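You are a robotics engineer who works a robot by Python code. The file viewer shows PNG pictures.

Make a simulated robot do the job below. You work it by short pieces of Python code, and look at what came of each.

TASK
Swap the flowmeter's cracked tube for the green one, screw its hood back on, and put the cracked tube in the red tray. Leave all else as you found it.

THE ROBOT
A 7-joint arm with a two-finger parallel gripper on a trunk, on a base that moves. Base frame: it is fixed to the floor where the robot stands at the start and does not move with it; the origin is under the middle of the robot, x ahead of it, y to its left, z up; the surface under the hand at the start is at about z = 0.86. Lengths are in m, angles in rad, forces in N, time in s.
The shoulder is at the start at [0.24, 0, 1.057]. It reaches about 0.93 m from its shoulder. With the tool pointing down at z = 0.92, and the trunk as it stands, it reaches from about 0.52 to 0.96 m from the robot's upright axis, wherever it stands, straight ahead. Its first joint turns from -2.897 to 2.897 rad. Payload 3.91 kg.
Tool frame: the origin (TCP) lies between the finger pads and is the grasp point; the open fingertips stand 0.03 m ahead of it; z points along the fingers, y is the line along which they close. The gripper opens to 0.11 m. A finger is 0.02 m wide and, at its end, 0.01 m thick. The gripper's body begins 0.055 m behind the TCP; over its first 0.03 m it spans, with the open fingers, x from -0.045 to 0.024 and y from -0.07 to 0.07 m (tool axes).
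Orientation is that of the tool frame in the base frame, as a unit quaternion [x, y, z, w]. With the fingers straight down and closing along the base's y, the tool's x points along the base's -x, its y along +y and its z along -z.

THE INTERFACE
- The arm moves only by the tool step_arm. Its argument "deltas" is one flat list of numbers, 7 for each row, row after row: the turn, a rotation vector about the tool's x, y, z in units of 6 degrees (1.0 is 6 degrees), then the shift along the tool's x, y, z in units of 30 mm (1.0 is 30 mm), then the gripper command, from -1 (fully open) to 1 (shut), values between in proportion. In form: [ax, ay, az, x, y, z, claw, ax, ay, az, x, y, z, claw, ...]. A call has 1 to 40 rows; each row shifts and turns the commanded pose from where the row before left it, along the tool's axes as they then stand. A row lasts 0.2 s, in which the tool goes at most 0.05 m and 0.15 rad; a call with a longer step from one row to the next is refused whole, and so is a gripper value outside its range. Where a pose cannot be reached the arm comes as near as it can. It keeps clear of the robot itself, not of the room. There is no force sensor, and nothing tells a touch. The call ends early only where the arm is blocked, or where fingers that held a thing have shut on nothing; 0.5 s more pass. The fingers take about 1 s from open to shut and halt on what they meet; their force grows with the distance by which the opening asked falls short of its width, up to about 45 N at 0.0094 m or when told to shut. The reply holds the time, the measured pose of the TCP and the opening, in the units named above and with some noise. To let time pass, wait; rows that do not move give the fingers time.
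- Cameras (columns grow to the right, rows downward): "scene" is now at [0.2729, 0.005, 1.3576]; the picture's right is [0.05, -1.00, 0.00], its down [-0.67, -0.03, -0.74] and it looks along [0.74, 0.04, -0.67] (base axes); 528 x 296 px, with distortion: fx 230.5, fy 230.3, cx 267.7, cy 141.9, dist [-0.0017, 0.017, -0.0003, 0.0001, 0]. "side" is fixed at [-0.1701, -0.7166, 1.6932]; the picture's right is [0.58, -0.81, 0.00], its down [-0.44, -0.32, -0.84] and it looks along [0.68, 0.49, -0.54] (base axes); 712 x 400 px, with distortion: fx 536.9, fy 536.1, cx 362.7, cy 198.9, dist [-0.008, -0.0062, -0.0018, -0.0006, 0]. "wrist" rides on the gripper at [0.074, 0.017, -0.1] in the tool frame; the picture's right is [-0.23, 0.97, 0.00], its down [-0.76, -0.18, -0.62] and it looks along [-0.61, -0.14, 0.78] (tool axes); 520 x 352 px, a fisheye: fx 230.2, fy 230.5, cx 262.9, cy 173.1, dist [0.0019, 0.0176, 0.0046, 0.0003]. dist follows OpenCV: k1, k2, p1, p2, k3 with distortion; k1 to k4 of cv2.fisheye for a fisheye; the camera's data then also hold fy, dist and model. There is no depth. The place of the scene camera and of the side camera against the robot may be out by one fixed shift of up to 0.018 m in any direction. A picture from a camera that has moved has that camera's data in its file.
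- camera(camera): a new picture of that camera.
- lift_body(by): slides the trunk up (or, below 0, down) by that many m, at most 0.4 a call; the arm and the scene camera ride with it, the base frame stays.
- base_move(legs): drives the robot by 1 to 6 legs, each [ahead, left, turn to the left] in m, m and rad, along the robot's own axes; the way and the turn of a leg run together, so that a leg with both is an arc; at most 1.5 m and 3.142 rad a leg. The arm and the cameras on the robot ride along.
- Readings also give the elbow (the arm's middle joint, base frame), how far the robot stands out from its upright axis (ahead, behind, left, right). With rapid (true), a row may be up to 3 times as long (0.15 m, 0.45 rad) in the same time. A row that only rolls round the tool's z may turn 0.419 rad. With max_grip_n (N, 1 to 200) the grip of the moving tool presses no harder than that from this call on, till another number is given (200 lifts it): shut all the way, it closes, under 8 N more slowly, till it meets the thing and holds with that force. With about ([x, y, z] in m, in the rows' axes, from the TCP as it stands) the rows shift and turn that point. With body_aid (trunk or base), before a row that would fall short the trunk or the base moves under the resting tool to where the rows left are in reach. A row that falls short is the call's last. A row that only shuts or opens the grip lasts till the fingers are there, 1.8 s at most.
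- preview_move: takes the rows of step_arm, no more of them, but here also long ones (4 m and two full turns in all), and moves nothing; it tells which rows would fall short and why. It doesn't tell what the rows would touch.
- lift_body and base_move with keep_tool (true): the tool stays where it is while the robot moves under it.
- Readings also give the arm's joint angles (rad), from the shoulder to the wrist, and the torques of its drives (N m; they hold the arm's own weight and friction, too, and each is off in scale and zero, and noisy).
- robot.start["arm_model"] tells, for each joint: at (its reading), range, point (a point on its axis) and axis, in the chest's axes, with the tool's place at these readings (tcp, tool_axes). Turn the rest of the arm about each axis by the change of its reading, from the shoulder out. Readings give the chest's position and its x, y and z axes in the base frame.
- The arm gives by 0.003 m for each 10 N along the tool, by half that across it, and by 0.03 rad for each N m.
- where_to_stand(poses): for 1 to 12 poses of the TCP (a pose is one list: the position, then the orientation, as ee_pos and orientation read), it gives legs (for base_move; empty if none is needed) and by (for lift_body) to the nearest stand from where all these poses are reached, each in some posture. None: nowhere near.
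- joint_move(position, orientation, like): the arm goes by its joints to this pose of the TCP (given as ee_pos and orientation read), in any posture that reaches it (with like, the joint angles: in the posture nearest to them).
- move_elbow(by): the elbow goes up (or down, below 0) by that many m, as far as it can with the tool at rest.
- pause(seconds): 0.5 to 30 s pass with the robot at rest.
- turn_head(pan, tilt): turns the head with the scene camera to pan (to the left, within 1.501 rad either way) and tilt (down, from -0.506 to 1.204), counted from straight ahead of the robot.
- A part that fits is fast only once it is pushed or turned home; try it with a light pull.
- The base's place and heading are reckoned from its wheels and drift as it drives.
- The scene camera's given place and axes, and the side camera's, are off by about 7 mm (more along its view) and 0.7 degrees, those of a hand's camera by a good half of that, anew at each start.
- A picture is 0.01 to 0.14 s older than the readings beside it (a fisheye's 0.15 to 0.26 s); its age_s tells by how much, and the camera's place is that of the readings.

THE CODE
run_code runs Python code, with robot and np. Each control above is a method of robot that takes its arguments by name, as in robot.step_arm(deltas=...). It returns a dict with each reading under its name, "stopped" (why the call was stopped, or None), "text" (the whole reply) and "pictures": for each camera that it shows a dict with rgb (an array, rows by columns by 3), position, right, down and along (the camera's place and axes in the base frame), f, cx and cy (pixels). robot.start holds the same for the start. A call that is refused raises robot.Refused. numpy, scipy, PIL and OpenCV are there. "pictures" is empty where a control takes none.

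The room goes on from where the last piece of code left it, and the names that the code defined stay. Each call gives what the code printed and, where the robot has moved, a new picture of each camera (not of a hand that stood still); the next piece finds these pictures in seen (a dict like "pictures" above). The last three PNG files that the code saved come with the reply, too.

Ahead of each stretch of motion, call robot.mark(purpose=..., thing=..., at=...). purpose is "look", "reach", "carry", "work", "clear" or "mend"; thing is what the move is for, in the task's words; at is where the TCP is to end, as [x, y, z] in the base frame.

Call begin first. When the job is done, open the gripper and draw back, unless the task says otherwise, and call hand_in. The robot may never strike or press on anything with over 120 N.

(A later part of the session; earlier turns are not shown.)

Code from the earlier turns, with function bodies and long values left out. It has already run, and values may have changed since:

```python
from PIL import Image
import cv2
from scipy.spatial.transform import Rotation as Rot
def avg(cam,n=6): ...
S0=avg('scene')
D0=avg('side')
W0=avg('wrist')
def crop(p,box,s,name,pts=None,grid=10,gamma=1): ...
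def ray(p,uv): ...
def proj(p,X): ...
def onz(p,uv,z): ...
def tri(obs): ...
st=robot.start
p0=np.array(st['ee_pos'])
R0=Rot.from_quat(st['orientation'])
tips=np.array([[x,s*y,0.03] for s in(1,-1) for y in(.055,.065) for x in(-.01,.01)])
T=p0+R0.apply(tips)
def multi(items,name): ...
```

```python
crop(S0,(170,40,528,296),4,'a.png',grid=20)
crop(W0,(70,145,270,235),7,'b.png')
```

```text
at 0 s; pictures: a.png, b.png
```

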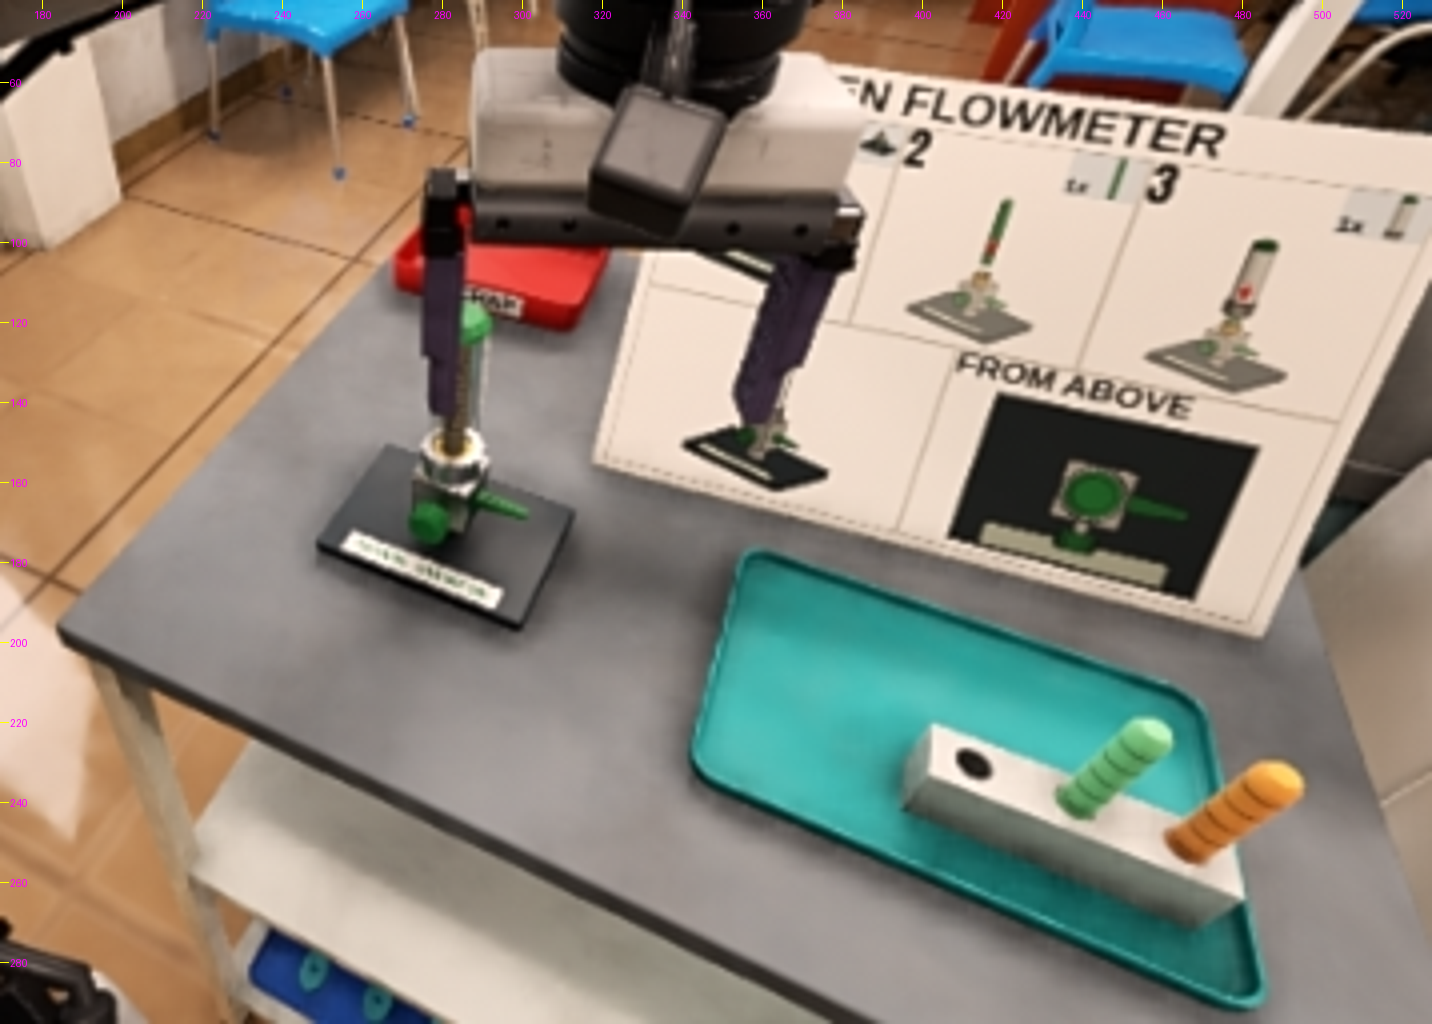

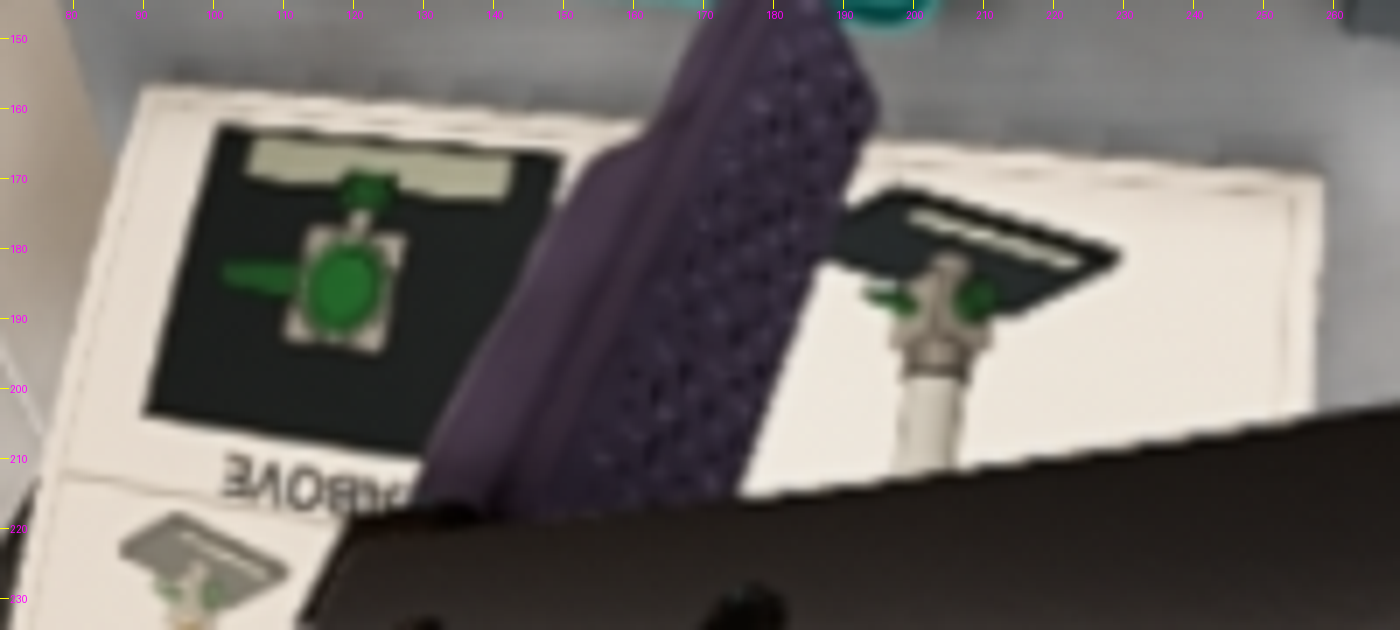

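```python
from scipy.optimize import least_squares
def M(p): 
    A=np.array([p['right'],p['down'],p['along']]).T
    u,s,vt=np.linalg.svd(A); return u@vt
# nominal wrist cam in tool frame
cT=R0.inv().apply(st['pictures']['wrist']['position']-p0); cR=R0.inv().as_matrix()@M(st['pictures']['wrist'])
def toolpose(w):
    R=M(w)@cR.T; return w['position']-R@cT,R
views={'S0':('scene',S0,'W0'),'D0':('side',D0,'W0'),'W0':('wrist',W0,'W0')}
obs={'S0':dict(pFR=(299.5,195.6),pBR=(313.4,167.3),pBL=(266.2,150.4),pFL=(248.7,174.8),lFL=(254.5,176.2),lBL=(257.8,171.9),lBR=(295.6,187.3),lFR=(293.4,191.9),hole=(412.9,230.5),rBL=(402.6,220.2),rFL=(401.6,233.1),rFR=(480.6,264.1),gtop=(458.2,222.2),otop=(490.2,233.4),kTL=(418.8,137.8),kTR=(484.3,151.3),kBR=(468,189.7),kBL=(406.5,173.8),cBL=(317.5,155.3),cBR=(485.3,199),tFL=(184,196),f1=(254.3,83),f2=(271.8,70),f3=(223,73.3),noz=(301.6,168.3)),
'D0':dict(pFR=(331.5,256),pBR=(369.6,242.8),pFL=(305.8,225.2),lFL=(309.7,227.7),lBL=(315,225.8),lBR=(334.7,249),lFR=(329,251),hole=(385.5,308.3),rBL=(386.5,299.5),rFL=(374,305.1),rFR=(409.4,346.8),gtop=(398.8,295.4),otop=(412,309.9),kTL=(476.5,245),kTR=(526.5,279.5),kBR=(503,321.8),kBL=(455.8,284.3),cBL=(388.5,237.3),cBR=(514.8,338.3),tFL=(245.3,220.8),f1=(515.8,163.8),f2=(566.3,150),f3=(471.5,133.8),noz=(347,232),cTR=(589.5,208.8)),
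'W0':dict(pFR=(273.6,97.8),pBR=(262.5,149.6),pBL=(331.4,161.2),lFR=(283.9,100.6),lBR=(281.6,109.8),lFL=(342.8,114.7),lBL=(339.5,122.8),hole=(131.6,87.1),rFL=(141.9,78.5),rBL=(142.6,96.8),rFR=(81.6,76.8),gtop=(86.8,102.4),otop=(65.9,101.4),kBR=(100.8,162.1),kTR=(89.8,203.8),kBL=(150.2,166.6),cBR=(89.8,156.8),cBL=(258.8,169.8),tFL=(421.8,72.5),noz=(278.6,136.8),cTR=(64.8,280.3))}
tobs={'W0':dict(s1=(411,196),s2=(344,211),s3=(175.3,234.3),s4=(127.7,237.5),tpp=(349,104),tpm=(350,130.5),tmp=(184.7,138),tmm=(195.3,160.5)),
'S0':dict(s1=(295.3,95.5),s2=(311.8,95.9),s3=(352.8,96.8),s4=(369.8,97),tpp=(283,143),tmm=(353,137),tmp=(355.8,145.5)),
'D0':dict(s1=(280,139),s2=(287.9,142),s3=(306.7,148.4),s4=(314.9,151.8),tpp=(284.7,175.3),tpm=(291,171.6))}
def corr(p,d):
    A=M(p); q=dict(p); q['position']=p['position']+A@d[:3]
    B=A@Rot.from_rotvec(d[3:6]).as_matrix(); q['right'],q['down'],q['along']=B.T; return q
def BA(verbose=True):
    global CAL,PT,TP,VC
    names=sorted({n for o in obs.values() for n in o if sum(n in oo for oo in obs.values())>1})
    X0=[tri([(views[v][1],o[n]) for v,o in obs.items() if n in o])[0] for n in names]
    vs=list(views)
    x0=np.r_[np.zeros(18),[.022,.047,.025,-.065,.03,.01],np.zeros(6*len(vs)),np.ravel(X0)]
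    def un(x):
        cal=dict(scene=x[:6],side=x[6:12],wrist=x[12:18]); sx,a,b,sz,tz,tw=x[18:24]
        tp=dict(s1=[sx,a,sz],s2=[sx,b,sz],s3=[sx,-b,sz],s4=[sx,-a,sz],tpp=[tw,.055,tz],tpm=[-tw,.055,tz],tmp=[tw,-.055,tz],tmm=[-tw,-.055,tz])
        vd=dict(zip(vs,x[24:24+6*len(vs)].reshape(-1,6)))
        return cal,tp,vd,dict(zip(names,x[24+6*len(vs):].reshape(-1,3)))
    def res(x,show=False):
        cal,tp,vd,pt=un(x);r=[]
        for v,(k,p,w) in views.items():
            c=corr(corr(p,cal[k]),vd[v])
            ns=[n for n in obs.get(v,{}) if n in pt];Xs=[pt[n] for n in ns];U=[obs[v][n] for n in ns]
            if v in tobs:
                t,R=toolpose(views[w][1])
                for n,u in tobs[v].items(): ns.append(n);Xs.append(t+R@np.array(tp[n]));U.append(u)
            if ns:
                e=proj(c,np.array(Xs))-np.array(U); r.append(e.ravel()/.4)
                if show: print(v,'rms',np.sqrt((e**2).mean()).round(2),{n:ee.round(1).tolist() for n,ee in zip(ns,e) if abs(ee).max()>.9})
            r.append(vd[v]/(np.r_[[.0003]*3,[.001]*3]*(1 if k!='side' else .05)))
        r.append(cal['scene']/np.r_[[.012]*3,[.01]*3]);r.append(cal['side']/np.r_[[.012]*3,[.01]*3]);r.append(cal['wrist']/np.r_[[.004]*3,[.006]*3])
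        r.append([(x[22]-.03)/.0007,(x[23]-.01)/.0005])
        for grp in (['pFR','pBR','pBL','pFL','lFL','lFR','lBL','lBR'],['hole','rBL','rFL','rFR'],['gtop','otop'],['cBL','cBR'],['kTL','kTR'],['kBL','kBR']):
            z=np.array([pt[n][2] for n in grp]); r.append((z-z.mean())/.0005)
        return np.concatenate(r)
    s=least_squares(res,x0,loss='soft_l1',x_scale=.01)
    CAL,TP,vd,PT=un(s.x); res(s.x,True)
    VC={v:corr(corr(p,CAL[k]),vd[v]) for v,(k,p,w) in views.items()}
    sd=np.sqrt(np.diag(np.linalg.inv(s.jac.T@s.jac)))
    if verbose:
        print(CAL,s.x[18:24]); print('sd',sd[:18])
        for n,e in zip(names,sd[24+6*len(vs):].reshape(-1,3)): print(n,PT[n],e)
BA()
```

```text
S0 rms 0.18 {}
D0 rms 0.19 {}
W0 rms 0.18 {}
{'scene': array([-0.0183, -0.0024,  0.0092,  0.0007,  0.0099,  0.0034]), 'side': array([-0.0003, -0.0079,  0.027 ,  0.0017, -0.0078,  0.0019]), 'wrist': array([-0.0032,  0.0019,  0.0025, -0.0043,  0.0009, -0.0007])} [ 0.0224  0.0453  0.0249 -0.0619  0.03    0.0097]
sd [0.0011 0.0018 0.0017 0.0046 0.0025 0.002  0.0035 0.004  0.0073 0.0037 0.0032 0.0028 0.0004 0.0009 0.0007 0.0046 0.0022 0.0018]
cBL [ 0.7701 -0.1081  0.864 ] [0.0027 0.0011 0.0028]
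cBR [ 0.6354 -0.5026  0.8641] [0.0019 0.0034 0.0028]
cTR [ 0.7766 -0.5517  1.1203] [0.0024 0.0038 0.0018]
f1 [ 2.8607  0.2837 -0.0005] [0.044  0.0108 0.0259]
f2 [3.2199 0.0784 0.0075] [0.0502 0.0093 0.0267]
f3 [3.0941 0.7123 0.0003] [0.057  0.0198 0.0308]
gtop [ 0.5047 -0.3063  0.9734] [0.001  0.0019 0.0019]
hole [ 0.5219 -0.2658  0.9031] [0.0012 0.0017 0.0023]
kBL [ 0.6989 -0.3357  0.8748] [0.0021 0.0023 0.0027]
kBR [ 0.6538 -0.4674  0.8745] [0.002  0.0032 0.0027]
kTL [ 0.7477 -0.3516  0.9623] [0.0024 0.0024 0.0023]
kTR [ 0.7025 -0.4838  0.9624] [0.002  0.0033 0.0022]
lBL [0.6895 0.0651 0.8734] [0.0022 0.0011 0.0027]
lBR [ 0.6433 -0.0359  0.8733] [0.0018 0.0008 0.0027]
lFL [0.6744 0.0723 0.8733] [0.0021 0.0011 0.0027]
lFR [ 0.628  -0.0292  0.8733] [0.0018 0.0007 0.0027]
noz [ 0.6741 -0.0497  0.9118] [0.0021 0.0008 0.0029]
otop [ 0.4866 -0.3472  0.9734] [0.001  0.0022 0.0019]
pBL [0.775  0.0445 0.8732] [0.0029 0.0012 0.0027]
pBR [ 0.7157 -0.0881  0.8731] [0.0024 0.0011 0.0027]
pFL [0.6784 0.0883 0.8732] [0.0023 0.0013 0.0027]
pFR [ 0.6185 -0.0451  0.8731] [0.0016 0.0008 0.0027]
rBL [ 0.5445 -0.2536  0.9031] [0.0013 0.0017 0.0023]
rFL [ 0.5155 -0.2408  0.9029] [0.0012 0.0015 0.0023]
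rFR [ 0.4638 -0.3589  0.903 ] [0.0012 0.0023 0.0023]
tFL [0.6139 0.2473 0.8594] [0.0022 0.0026 0.0038]
at 0 s; pictures: none, as the robot has not moved
```

```python
def ring(c,r,z,n=24):
    a=np.linspace(0,2*np.pi,n,endpoint=False);return np.c_[c[0]+r*np.cos(a),c[1]+r*np.sin(a),np.full(n,z)]
print(tri([(VC['S0'],(286.7,118.3)),(VC['D0'],(336,173.3))]))
print(tri([(VC['S0'],(282.6,150.6)),(VC['D0'],(336.1,209)),(VC['W0'],(313,154))]))
print(tri([(VC['S0'],(285.3,163.3)),(VC['D0'],(334,221)),(VC['W0'],(303,137))]))
A=np.array([.6969,0])
X=np.r_[ring(A,.014,1.045),ring(A,.0185,.944),ring(A,.0185,.928)]
multi([(VC['S0'],(262,105,305,180),12,dict(pts=proj(VC['S0'],X))),(VC['D0'],(315,162,355,237),12,dict(pts=proj(VC['D0'],X))),(VC['W0'],(290,125,340,200),12,dict(pts=proj(VC['W0'],X)))],'a.png')
for uv in [(268.5,106),(313,116),(322,101.5)]: print(onz(VC['S0'],uv,.89))
for uv in [(268.5,111.5),(312,122)]: print(onz(VC['S0'],uv,.862))
for uv in [(387.5,173),(420,161.5)]: print(onz(VC['D0'],uv,.89))
print(onz(VC['D0'],(439.5,129.5),1.1203))
```

```text
(array([ 0.6976, -0.0035,  1.05  ]), [array([ 0. , -0.1]), array([-0. ,  0.1])])
(array([0.6969, 0.0001, 0.9481]), [array([0.3, 0.6]), array([-0.1, -0.1]), array([0.4, 0.8])])
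(array([ 0.6755, -0.0089,  0.9265]), [array([0.8, 0.1]), array([-0.2,  0.3]), array([1.3, 0.5])])
[0.9897 0.0466 0.89  ]
[ 0.9345 -0.1085  0.89  ]
[ 1.0291 -0.152   0.89  ]
[0.9954 0.0466 0.862 ]
[ 0.9375 -0.1091  0.862 ]
[1.0006 0.0497 0.89  ]
[1.1163 0.0078 0.89  ]
[ 0.915  -0.1534  1.1203]
at 0 s; pictures: a.png
```

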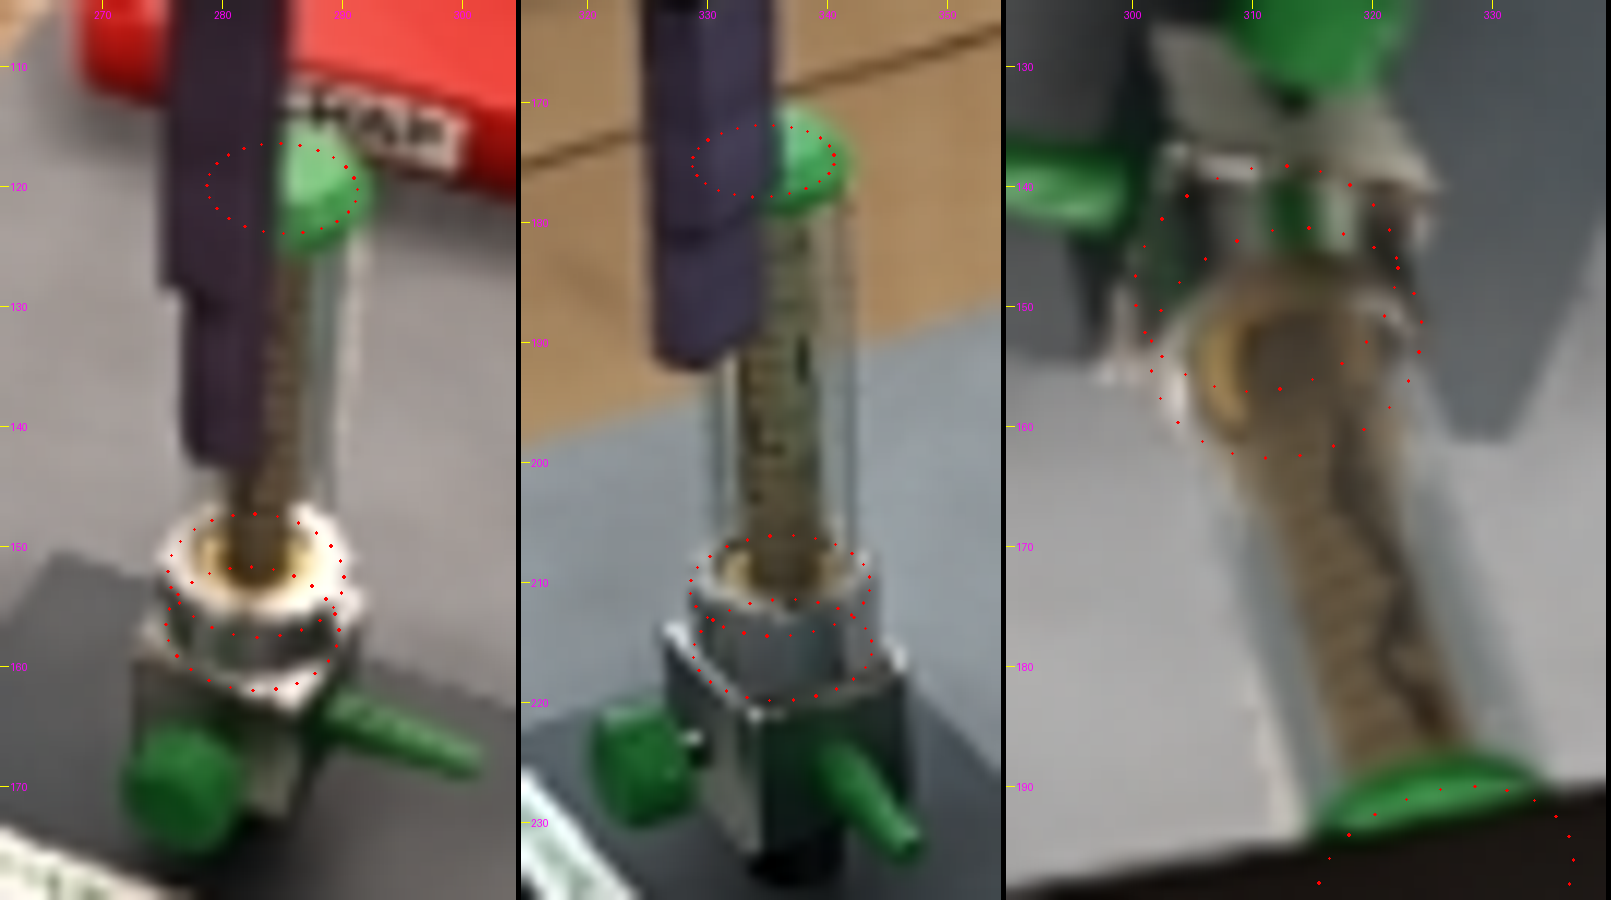

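```python
RD=Rot.from_quat([0,1,0,0])
def RY(deg): return Rot.from_euler('z',deg,degrees=True)*RD
def G(w): return float(np.clip(1-2*w/.11,-1,1))
cmd=dict(p=toolpose(W0)[0].copy(),R=RD,g=-1.)
print(cmd['p'],p0)
def rows_from(poses,c=None):
    c=c or cmd;p,R=c['p'],c['R'];out=[]
    for q,Q,g in poses:
        out.append(np.r_[(R.inv()*Q).as_rotvec()/np.radians(6),R.inv().apply(q-p)/.03,g]);p,R=q,Q
    return np.array(out)
def ease(n):
    if n<=2: return np.arange(1,n+1)/n
    w=np.ones(n);w[0]=w[-1]=.5
    if n>5: w[0]=w[-1]=.35;w[1]=w[-2]=.75
    return np.cumsum(w)/w.sum()
def line(q,Q=None,g=None,v=.03,w=.12,c=None,n=None):
    c=c or cmd;q=np.array(q,float);Q=c['R'] if Q is None else Q;g=c['g'] if g is None else g
    rv=(c['R'].inv()*Q).as_rotvec()
    if n is None:
        n=1
        while np.diff(np.r_[0,ease(n)]).max()*max(np.linalg.norm(q-c['p'])/v,np.linalg.norm(rv)/w)>1:n+=1
    return [(c['p']+(q-c['p'])*s,c['R']*Rot.from_rotvec(rv*s),c['g']+(g-c['g'])*s) for s in ease(n)]
def end(ps): return dict(p=ps[-1][0],R=ps[-1][1],g=ps[-1][2])
LOG=[]
def yaw_of(R): 
    x=R.apply([-1,0,0]);return np.degrees(np.arctan2(x[1],x[0]))
def show(r):
    R=Rot.from_quat(r['orientation'])
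    print('t',r['time'],'stopped',r['stopped'],'pos',np.array(r['ee_pos']),'err',np.array(r['ee_pos'])-cmd['p'],'yaw %.1f'%yaw_of(R),'rot err',(R*cmd['R'].inv()).as_rotvec(),'w',r['grip_width'])
    print('  q',r['joint angles'],'tau',r['joint torques'],'chest',r['chest position'])
def go(ps,**kw):
    global last
    r=robot.step_arm(deltas=rows_from(ps).ravel().tolist(),**kw)
    cmd.update(end(ps));last=r;LOG.append(r);show(r)
    if r['stopped']:print(r['text'])
    return r
def pv(ps,c=None):
    r=robot.preview_move(deltas=rows_from(ps,c).ravel().tolist());print(r['text']);return r
ps=line([.697,0,1.10],RY(-24),G(.07))
r=pv(ps);print(r.keys(),len(ps))
```

```text
[ 0.5527 -0.0461  1.1446] [ 0.5527 -0.0461  1.1446]
every row is in reach
dict_keys(['stopped', 'text', 'every row is in reach', 'pictures']) 8
at 0 s; pictures: scene, wrist, side
```

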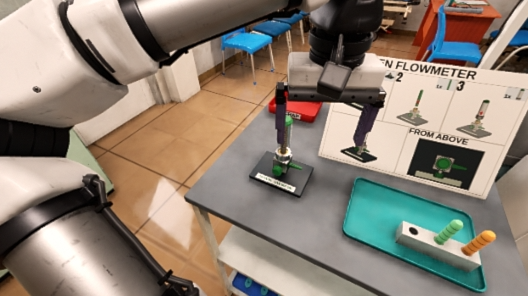

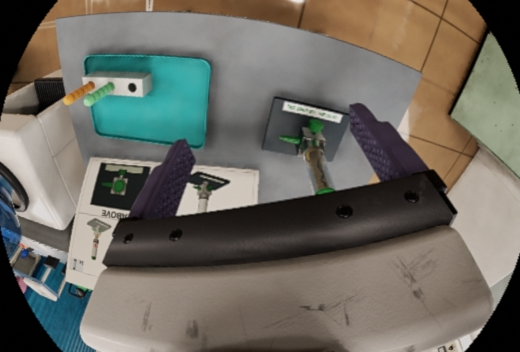

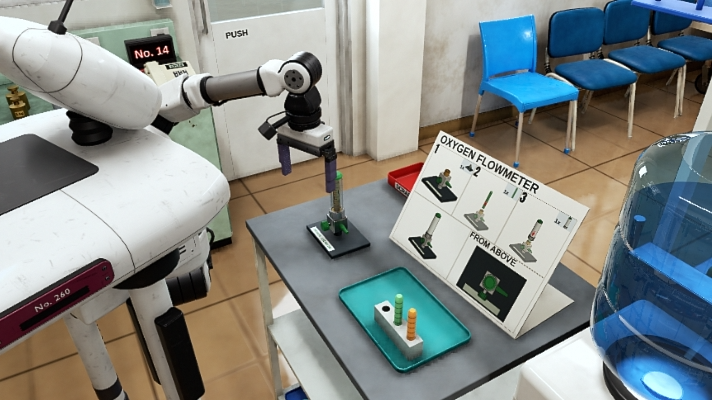

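```python
robot.mark(purpose='reach',thing="flowmeter's hood",at=[.697,0,1.02])
r=go(line([.697,0,1.095],RY(-20),G(.064)))
W1=avg('wrist');S1=avg('scene');D1=avg('side')
def C(p,k): return corr(p,CAL[k])
X=np.array(list(PT.values()))
crop(W1,(0,0,520,352),3,'a.png',grid=20,pts=proj(C(W1,'wrist'),X))
```

```text
t 2.1 stopped None pos [ 0.6972 -0.0005  1.0956] err [ 0.0002 -0.0005  0.0006] yaw -20.1 rot err [-0.0043 -0.0013 -0.0026] w 0.064
  q [-0.923, 1.859, 1.169, 1.742, 1.197, 1.895, 2.552] tau [0.63, 15.97, -7.45, -1.74, 0.07, 0.08, 0.04] chest [0.14, 0.0, 1.0577]
at 2 s; pictures: scene, wrist, side, a.png
```

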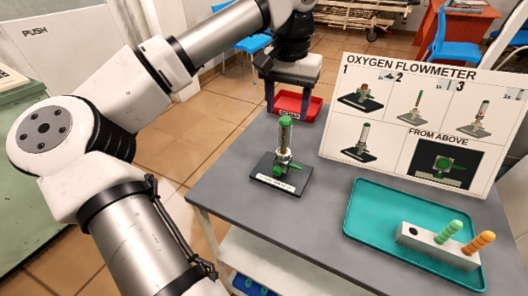

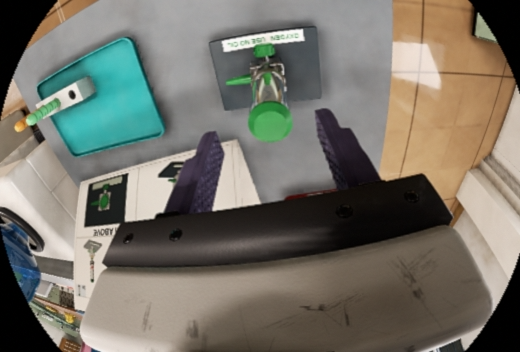

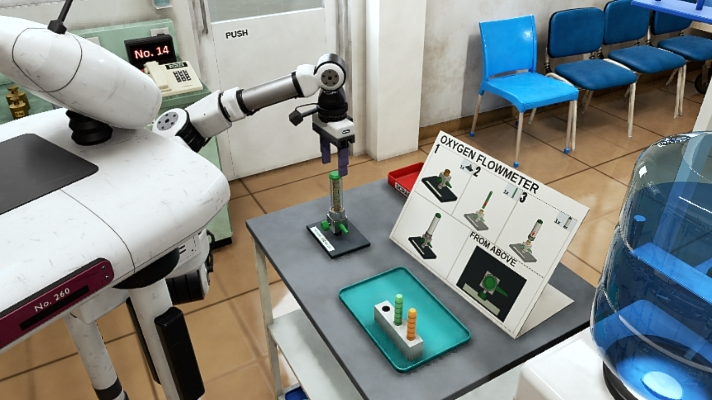

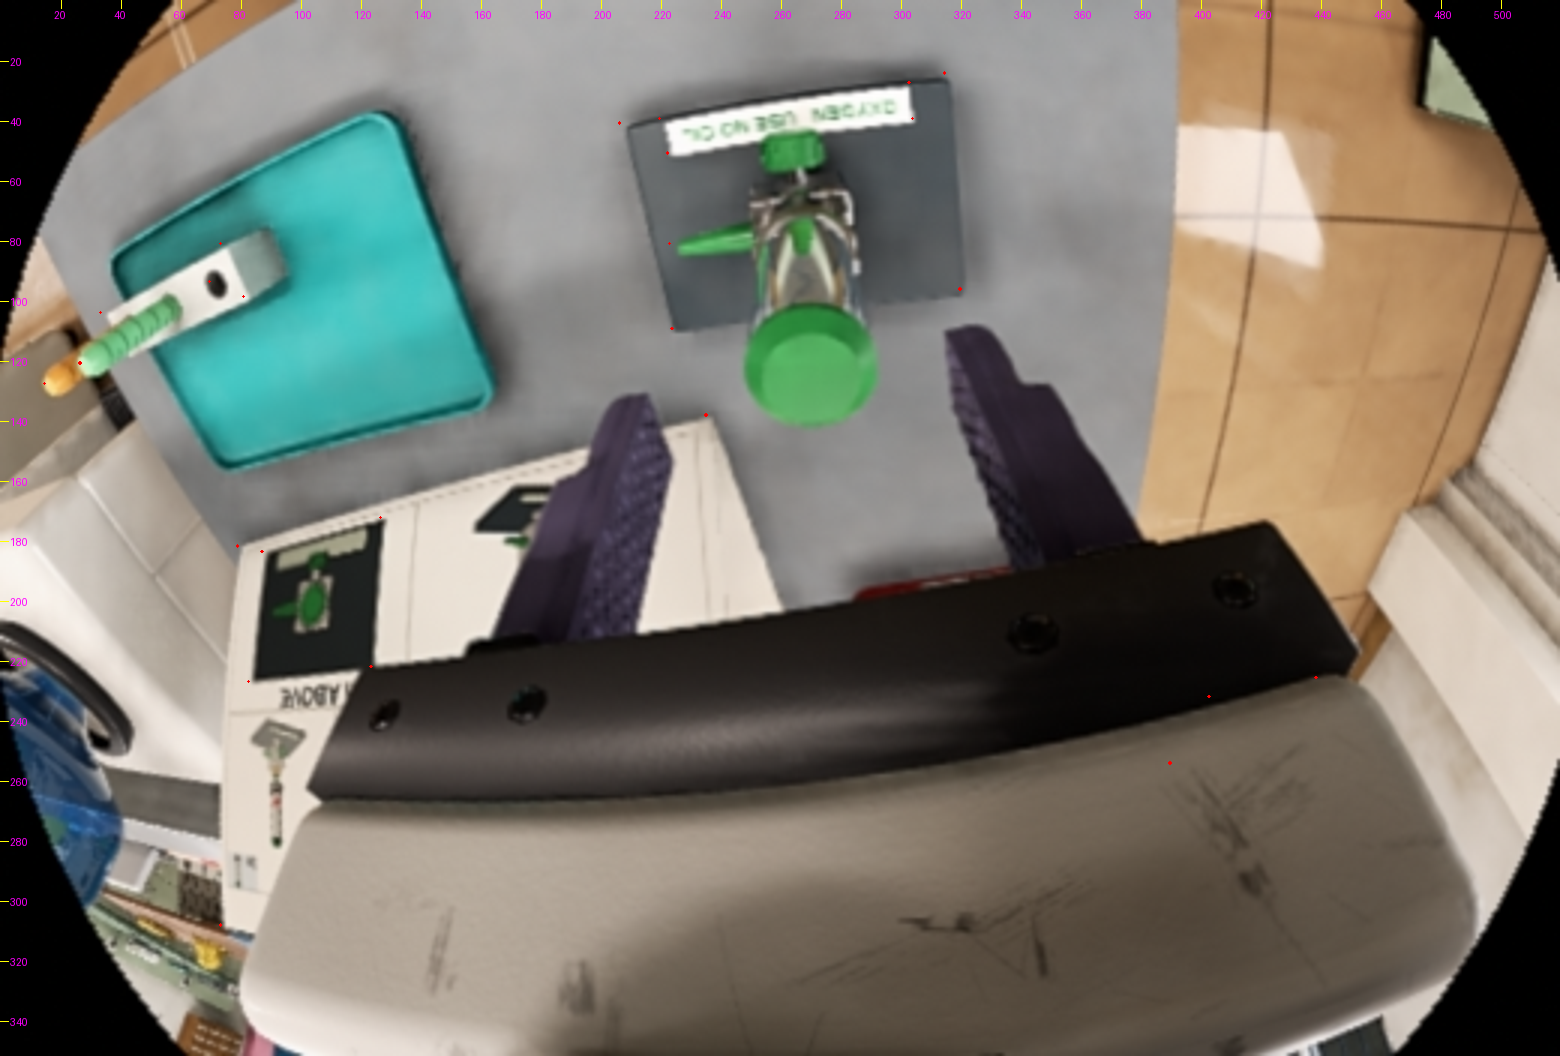

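```python
crop(W1,(195,15,335,160),8,'a.png')
multi([(W1,(5,65,105,140),8),(W1,(65,160,135,235),8)],'b.png')
multi([(S1,(255,80,325,135),10,dict(gamma=.7)),(D1,(310,140,360,195),12,dict(gamma=.7))],'c.png')
print(toolpose(W1)[0],(Rot.from_matrix(toolpose(W1)[1])*cmd['R'].inv()).as_rotvec())
for i in range(3):
    q=robot.camera(camera='wrist')['pictures']['wrist'];print(q['position'],q['along'])
```

```text
[ 0.6968 -0.0006  1.0943] [-0.0027 -0.001  -0.0003]
[0.6345 0.0412 1.1961] [ 0.5214 -0.344  -0.7809]
[0.6345 0.0412 1.1961] [ 0.5214 -0.344  -0.7809]
[0.6345 0.0412 1.1961] [ 0.5214 -0.344  -0.7809]
at 2 s; pictures: a.png, b.png, c.png
```

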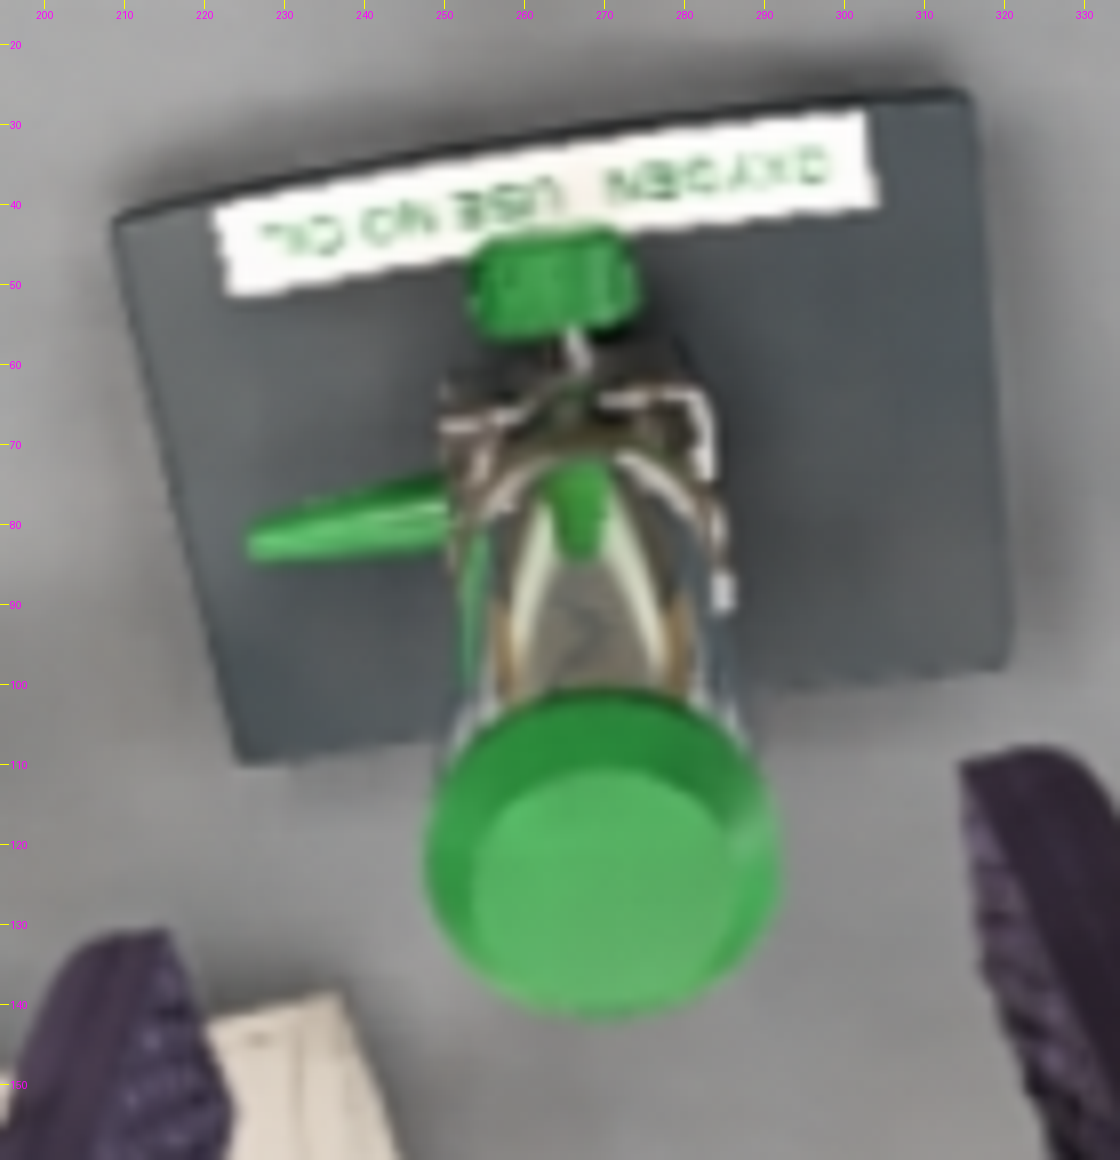

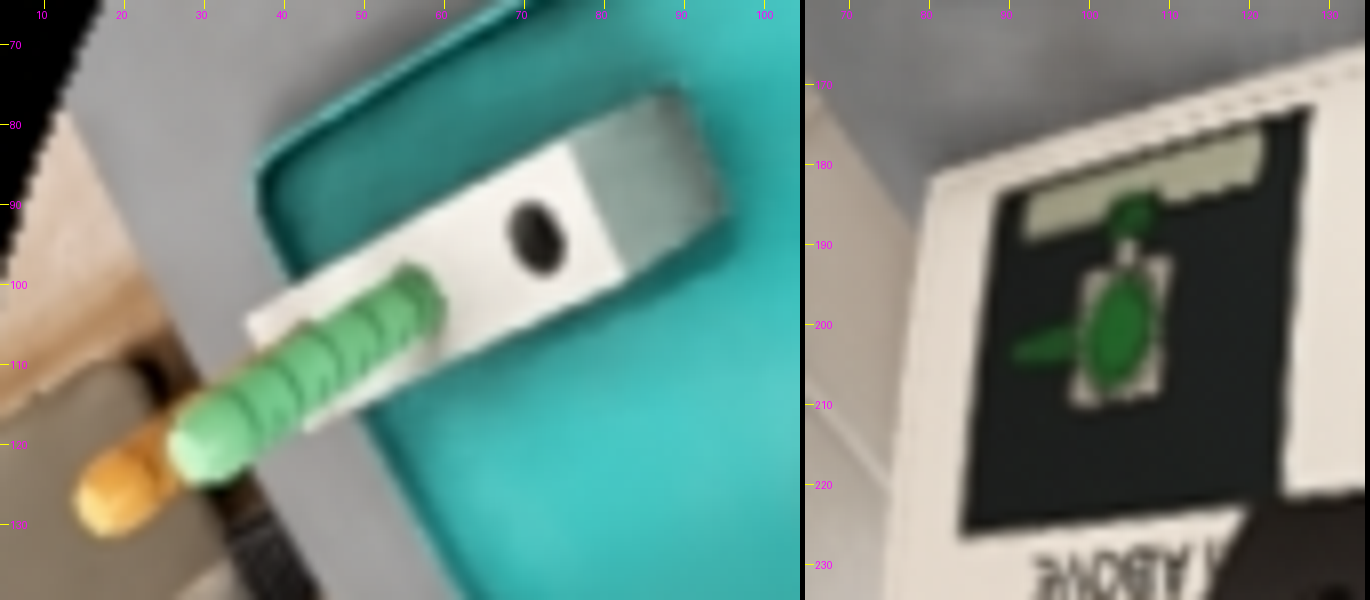

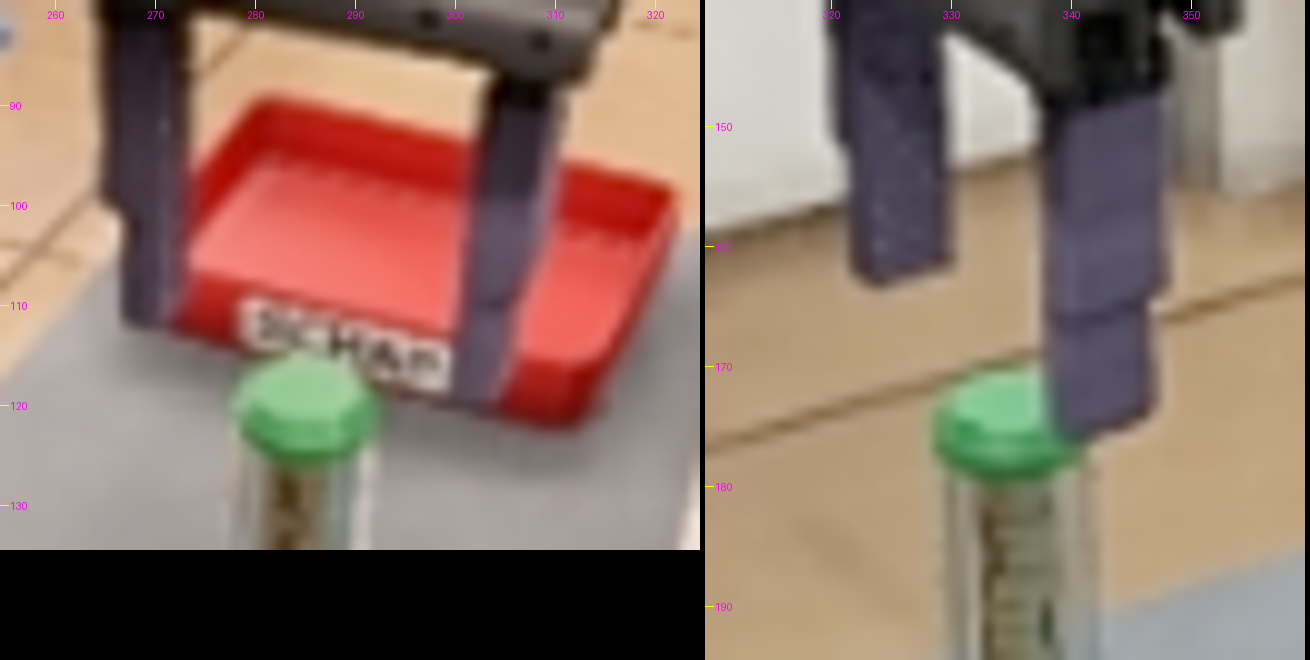

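```python
def upd_mount():
    global cT,cR
    Ts=[];Rs=[]
    for r in [st]+LOG:
        if 'wrist' in r['pictures']:
            w=r['pictures']['wrist'];R=Rot.from_quat(r['orientation'])
            Ts.append(R.inv().apply(w['position']-np.array(r['ee_pos'])));Rs.append(R.inv().as_matrix()@M(w))
    m=np.mean(Ts,0);nom=np.array([.074,.017,-.1])
    cT=np.clip((m*len(Ts)+nom*6)/(len(Ts)+6),nom-.0005,nom+.0005);cR=Rot.from_matrix(Rs).mean().as_matrix()
    print('mount',m,np.std(Ts,0),len(Ts),cT)
upd_mount()
views.update(W1=('wrist',W1,'W1'),S1=('scene',S1,'W1'),D1=('side',D1,'W1'))
def px(box,s,**k): return {n:(box[0]+u[0]/s-.5,box[1]+u[1]/s-.5) for n,u in k.items()}
obs['W1']={**px((195,15),8,pFR=(112,226),pBR=(240,768),pBL=(1014,666),pFL=(974,97),lFR=(212,211),lBR=(227,299),lFL=(865,108),lBL=(879,206),noz=(247,543),cBL=(340,991),cap=(603,891)),
 **px((5,65),8,hole=(537,238),rFL=(567,138),rBL=(628,275),rFR=(244,318),gtop=(188,448),otop=(92,505)),
 **px((65,160),8,kBR=(998-805,195),kTR=(959-805,541),kBL=(1313-805,103),kTL=(1283-805,497),cBR=(929-805,176))}
obs['W1'].pop('kTL')
obs['S1']=px((255,80),10,cap=(307,386));obs['D1']=px((310,140),12,cap=(1012-705,400))
for n in obs['S0']: pass
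print(S1['position']-S0['position'],S1['along']-S0['along'])
BA()
```

```text
mount [ 0.0727  0.0177 -0.102 ] [0. 0. 0.] 1 [ 0.0738  0.0171 -0.1003]
[-0.0001  0.      0.0007] [0.0001 0.     0.0001]
S0 rms 0.22 {}
D0 rms 0.24 {}
W0 rms 0.24 {}
W1 rms 0.22 {}
S1 rms 0.07 {}
D1 rms 0.08 {}
{'scene': array([-0.0206, -0.0038,  0.0067,  0.0013,  0.0128,  0.0046]), 'side': array([-0.0017, -0.0088,  0.0121,  0.0017, -0.0044,  0.0017]), 'wrist': array([-0.0021,  0.0035,  0.0012, -0.0046, -0.0013, -0.0006])} [ 0.0221  0.0457  0.0251 -0.0616  0.03    0.0098]
sd [0.001  0.0015 0.0014 0.0037 0.0023 0.002  0.003  0.0034 0.0052 0.0031 0.0026 0.0024 0.0004 0.0007 0.0008 0.0037 0.002  0.0016]
cBL [ 0.7756 -0.1089  0.8604] [0.0016 0.0009 0.0022]
cBR [ 0.6381 -0.5092  0.8608] [0.0014 0.0025 0.0022]
cTR [ 0.7813 -0.559   1.1213] [0.0019 0.0027 0.0017]
cap [ 0.7016 -0.0001  1.0501] [0.0009 0.0005 0.0015]
f1 [ 2.899   0.2807 -0.0149] [0.037  0.0101 0.0234]
f2 [ 3.2633  0.0715 -0.0062] [0.0423 0.0088 0.0243]
f3 [ 3.1366  0.7147 -0.0142] [0.0488 0.0179 0.0279]
gtop [ 0.5055 -0.3092  0.9719] [0.0009 0.0014 0.0014]
hole [ 0.5237 -0.2687  0.9001] [0.001  0.0013 0.0017]
kBL [ 0.7028 -0.34    0.8716] [0.0013 0.0017 0.0021]
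kBR [ 0.6572 -0.4736  0.8713] [0.0014 0.0023 0.0021]
kTL [ 0.7522 -0.3562  0.9608] [0.0017 0.0018 0.0019]
kTR [ 0.7062 -0.4901  0.9609] [0.0013 0.0024 0.0019]
lBL [0.693  0.0659 0.8709] [0.0012 0.0008 0.002 ]
lBR [ 0.6462 -0.0363  0.8709] [0.0011 0.0007 0.0019]
lFL [0.6772 0.0729 0.871 ] [0.0012 0.0009 0.002 ]
lFR [ 0.6314 -0.0293  0.8707] [0.001  0.0006 0.0019]
noz [ 0.6788 -0.0498  0.9085] [0.001  0.0007 0.002 ]
otop [ 0.4873 -0.3507  0.972 ] [0.0009 0.0016 0.0014]
pBL [0.781  0.0456 0.8706] [0.0016 0.0009 0.002 ]
pBR [ 0.7199 -0.0895  0.8706] [0.0013 0.0009 0.0019]
pFL [0.6837 0.0898 0.8705] [0.0012 0.0009 0.0019]
pFR [ 0.6222 -0.045   0.8703] [0.0011 0.0007 0.0019]
rBL [ 0.5465 -0.2563  0.9002] [0.001  0.0012 0.0017]
rFL [ 0.5173 -0.2434  0.9   ] [0.001  0.0011 0.0017]
rFR [ 0.4646 -0.363   0.9   ] [0.0011 0.0017 0.0017]
tFL [0.6169 0.2501 0.8572] [0.0019 0.0024 0.0036]
at 2 s; pictures: none, as the robot has not moved
```

```python
A=np.array([.7016,0.])
MP=[(st,W0),(LOG[-1],W1)]
def look(n=4):
    global W,S,D
    W=avg('wrist',n);S=avg('scene',n);D=avg('side',n);MP.append((last,W))
    t,R=toolpose(W);print('tool by cam',t,'err',t-cmd['p'],(Rot.from_matrix(R)*cmd['R'].inv()).as_rotvec())
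    return W,S,D
robot.mark(purpose='reach',thing="flowmeter's hood",at=[*A,1.02])
r=go(line([*A,1.02],RY(-36),G(.055),v=.02))
W2,S2,D2=look()
X=np.r_[ring(A,.012,1.050),ring(A,.0165,1.045),ring(A,.0165,1.041),np.array(list(PT.values()))]
crop(W2,(160,0,380,220),6,'a.png',pts=proj(C(W2,'wrist'),X),gamma=.8)
multi([(S2,(255,90,325,175),10,dict(gamma=.7)),(D2,(305,150,365,225),11,dict(gamma=.7))],'c.png')
```

```text
t 3.5 stopped None pos [0.7018 0.0002 1.0207] err [0.0002 0.0002 0.0007] yaw -36.0 rot err [ 0.0025  0.0013 -0.    ] w 0.056
  q [-0.944, 1.761, 1.272, 1.841, 1.302, 1.803, 2.813] tau [0.39, 15.42, -8.08, -0.74, -0.09, 0.08, 0.01] chest [0.1399, 0.0002, 1.0568]
tool by cam [0.7017 0.0008 1.022 ] err [0.0001 0.0008 0.002 ] [ 0.0045 -0.0024  0.0009]
at 4 s; pictures: scene, wrist, side, a.png, c.png
```

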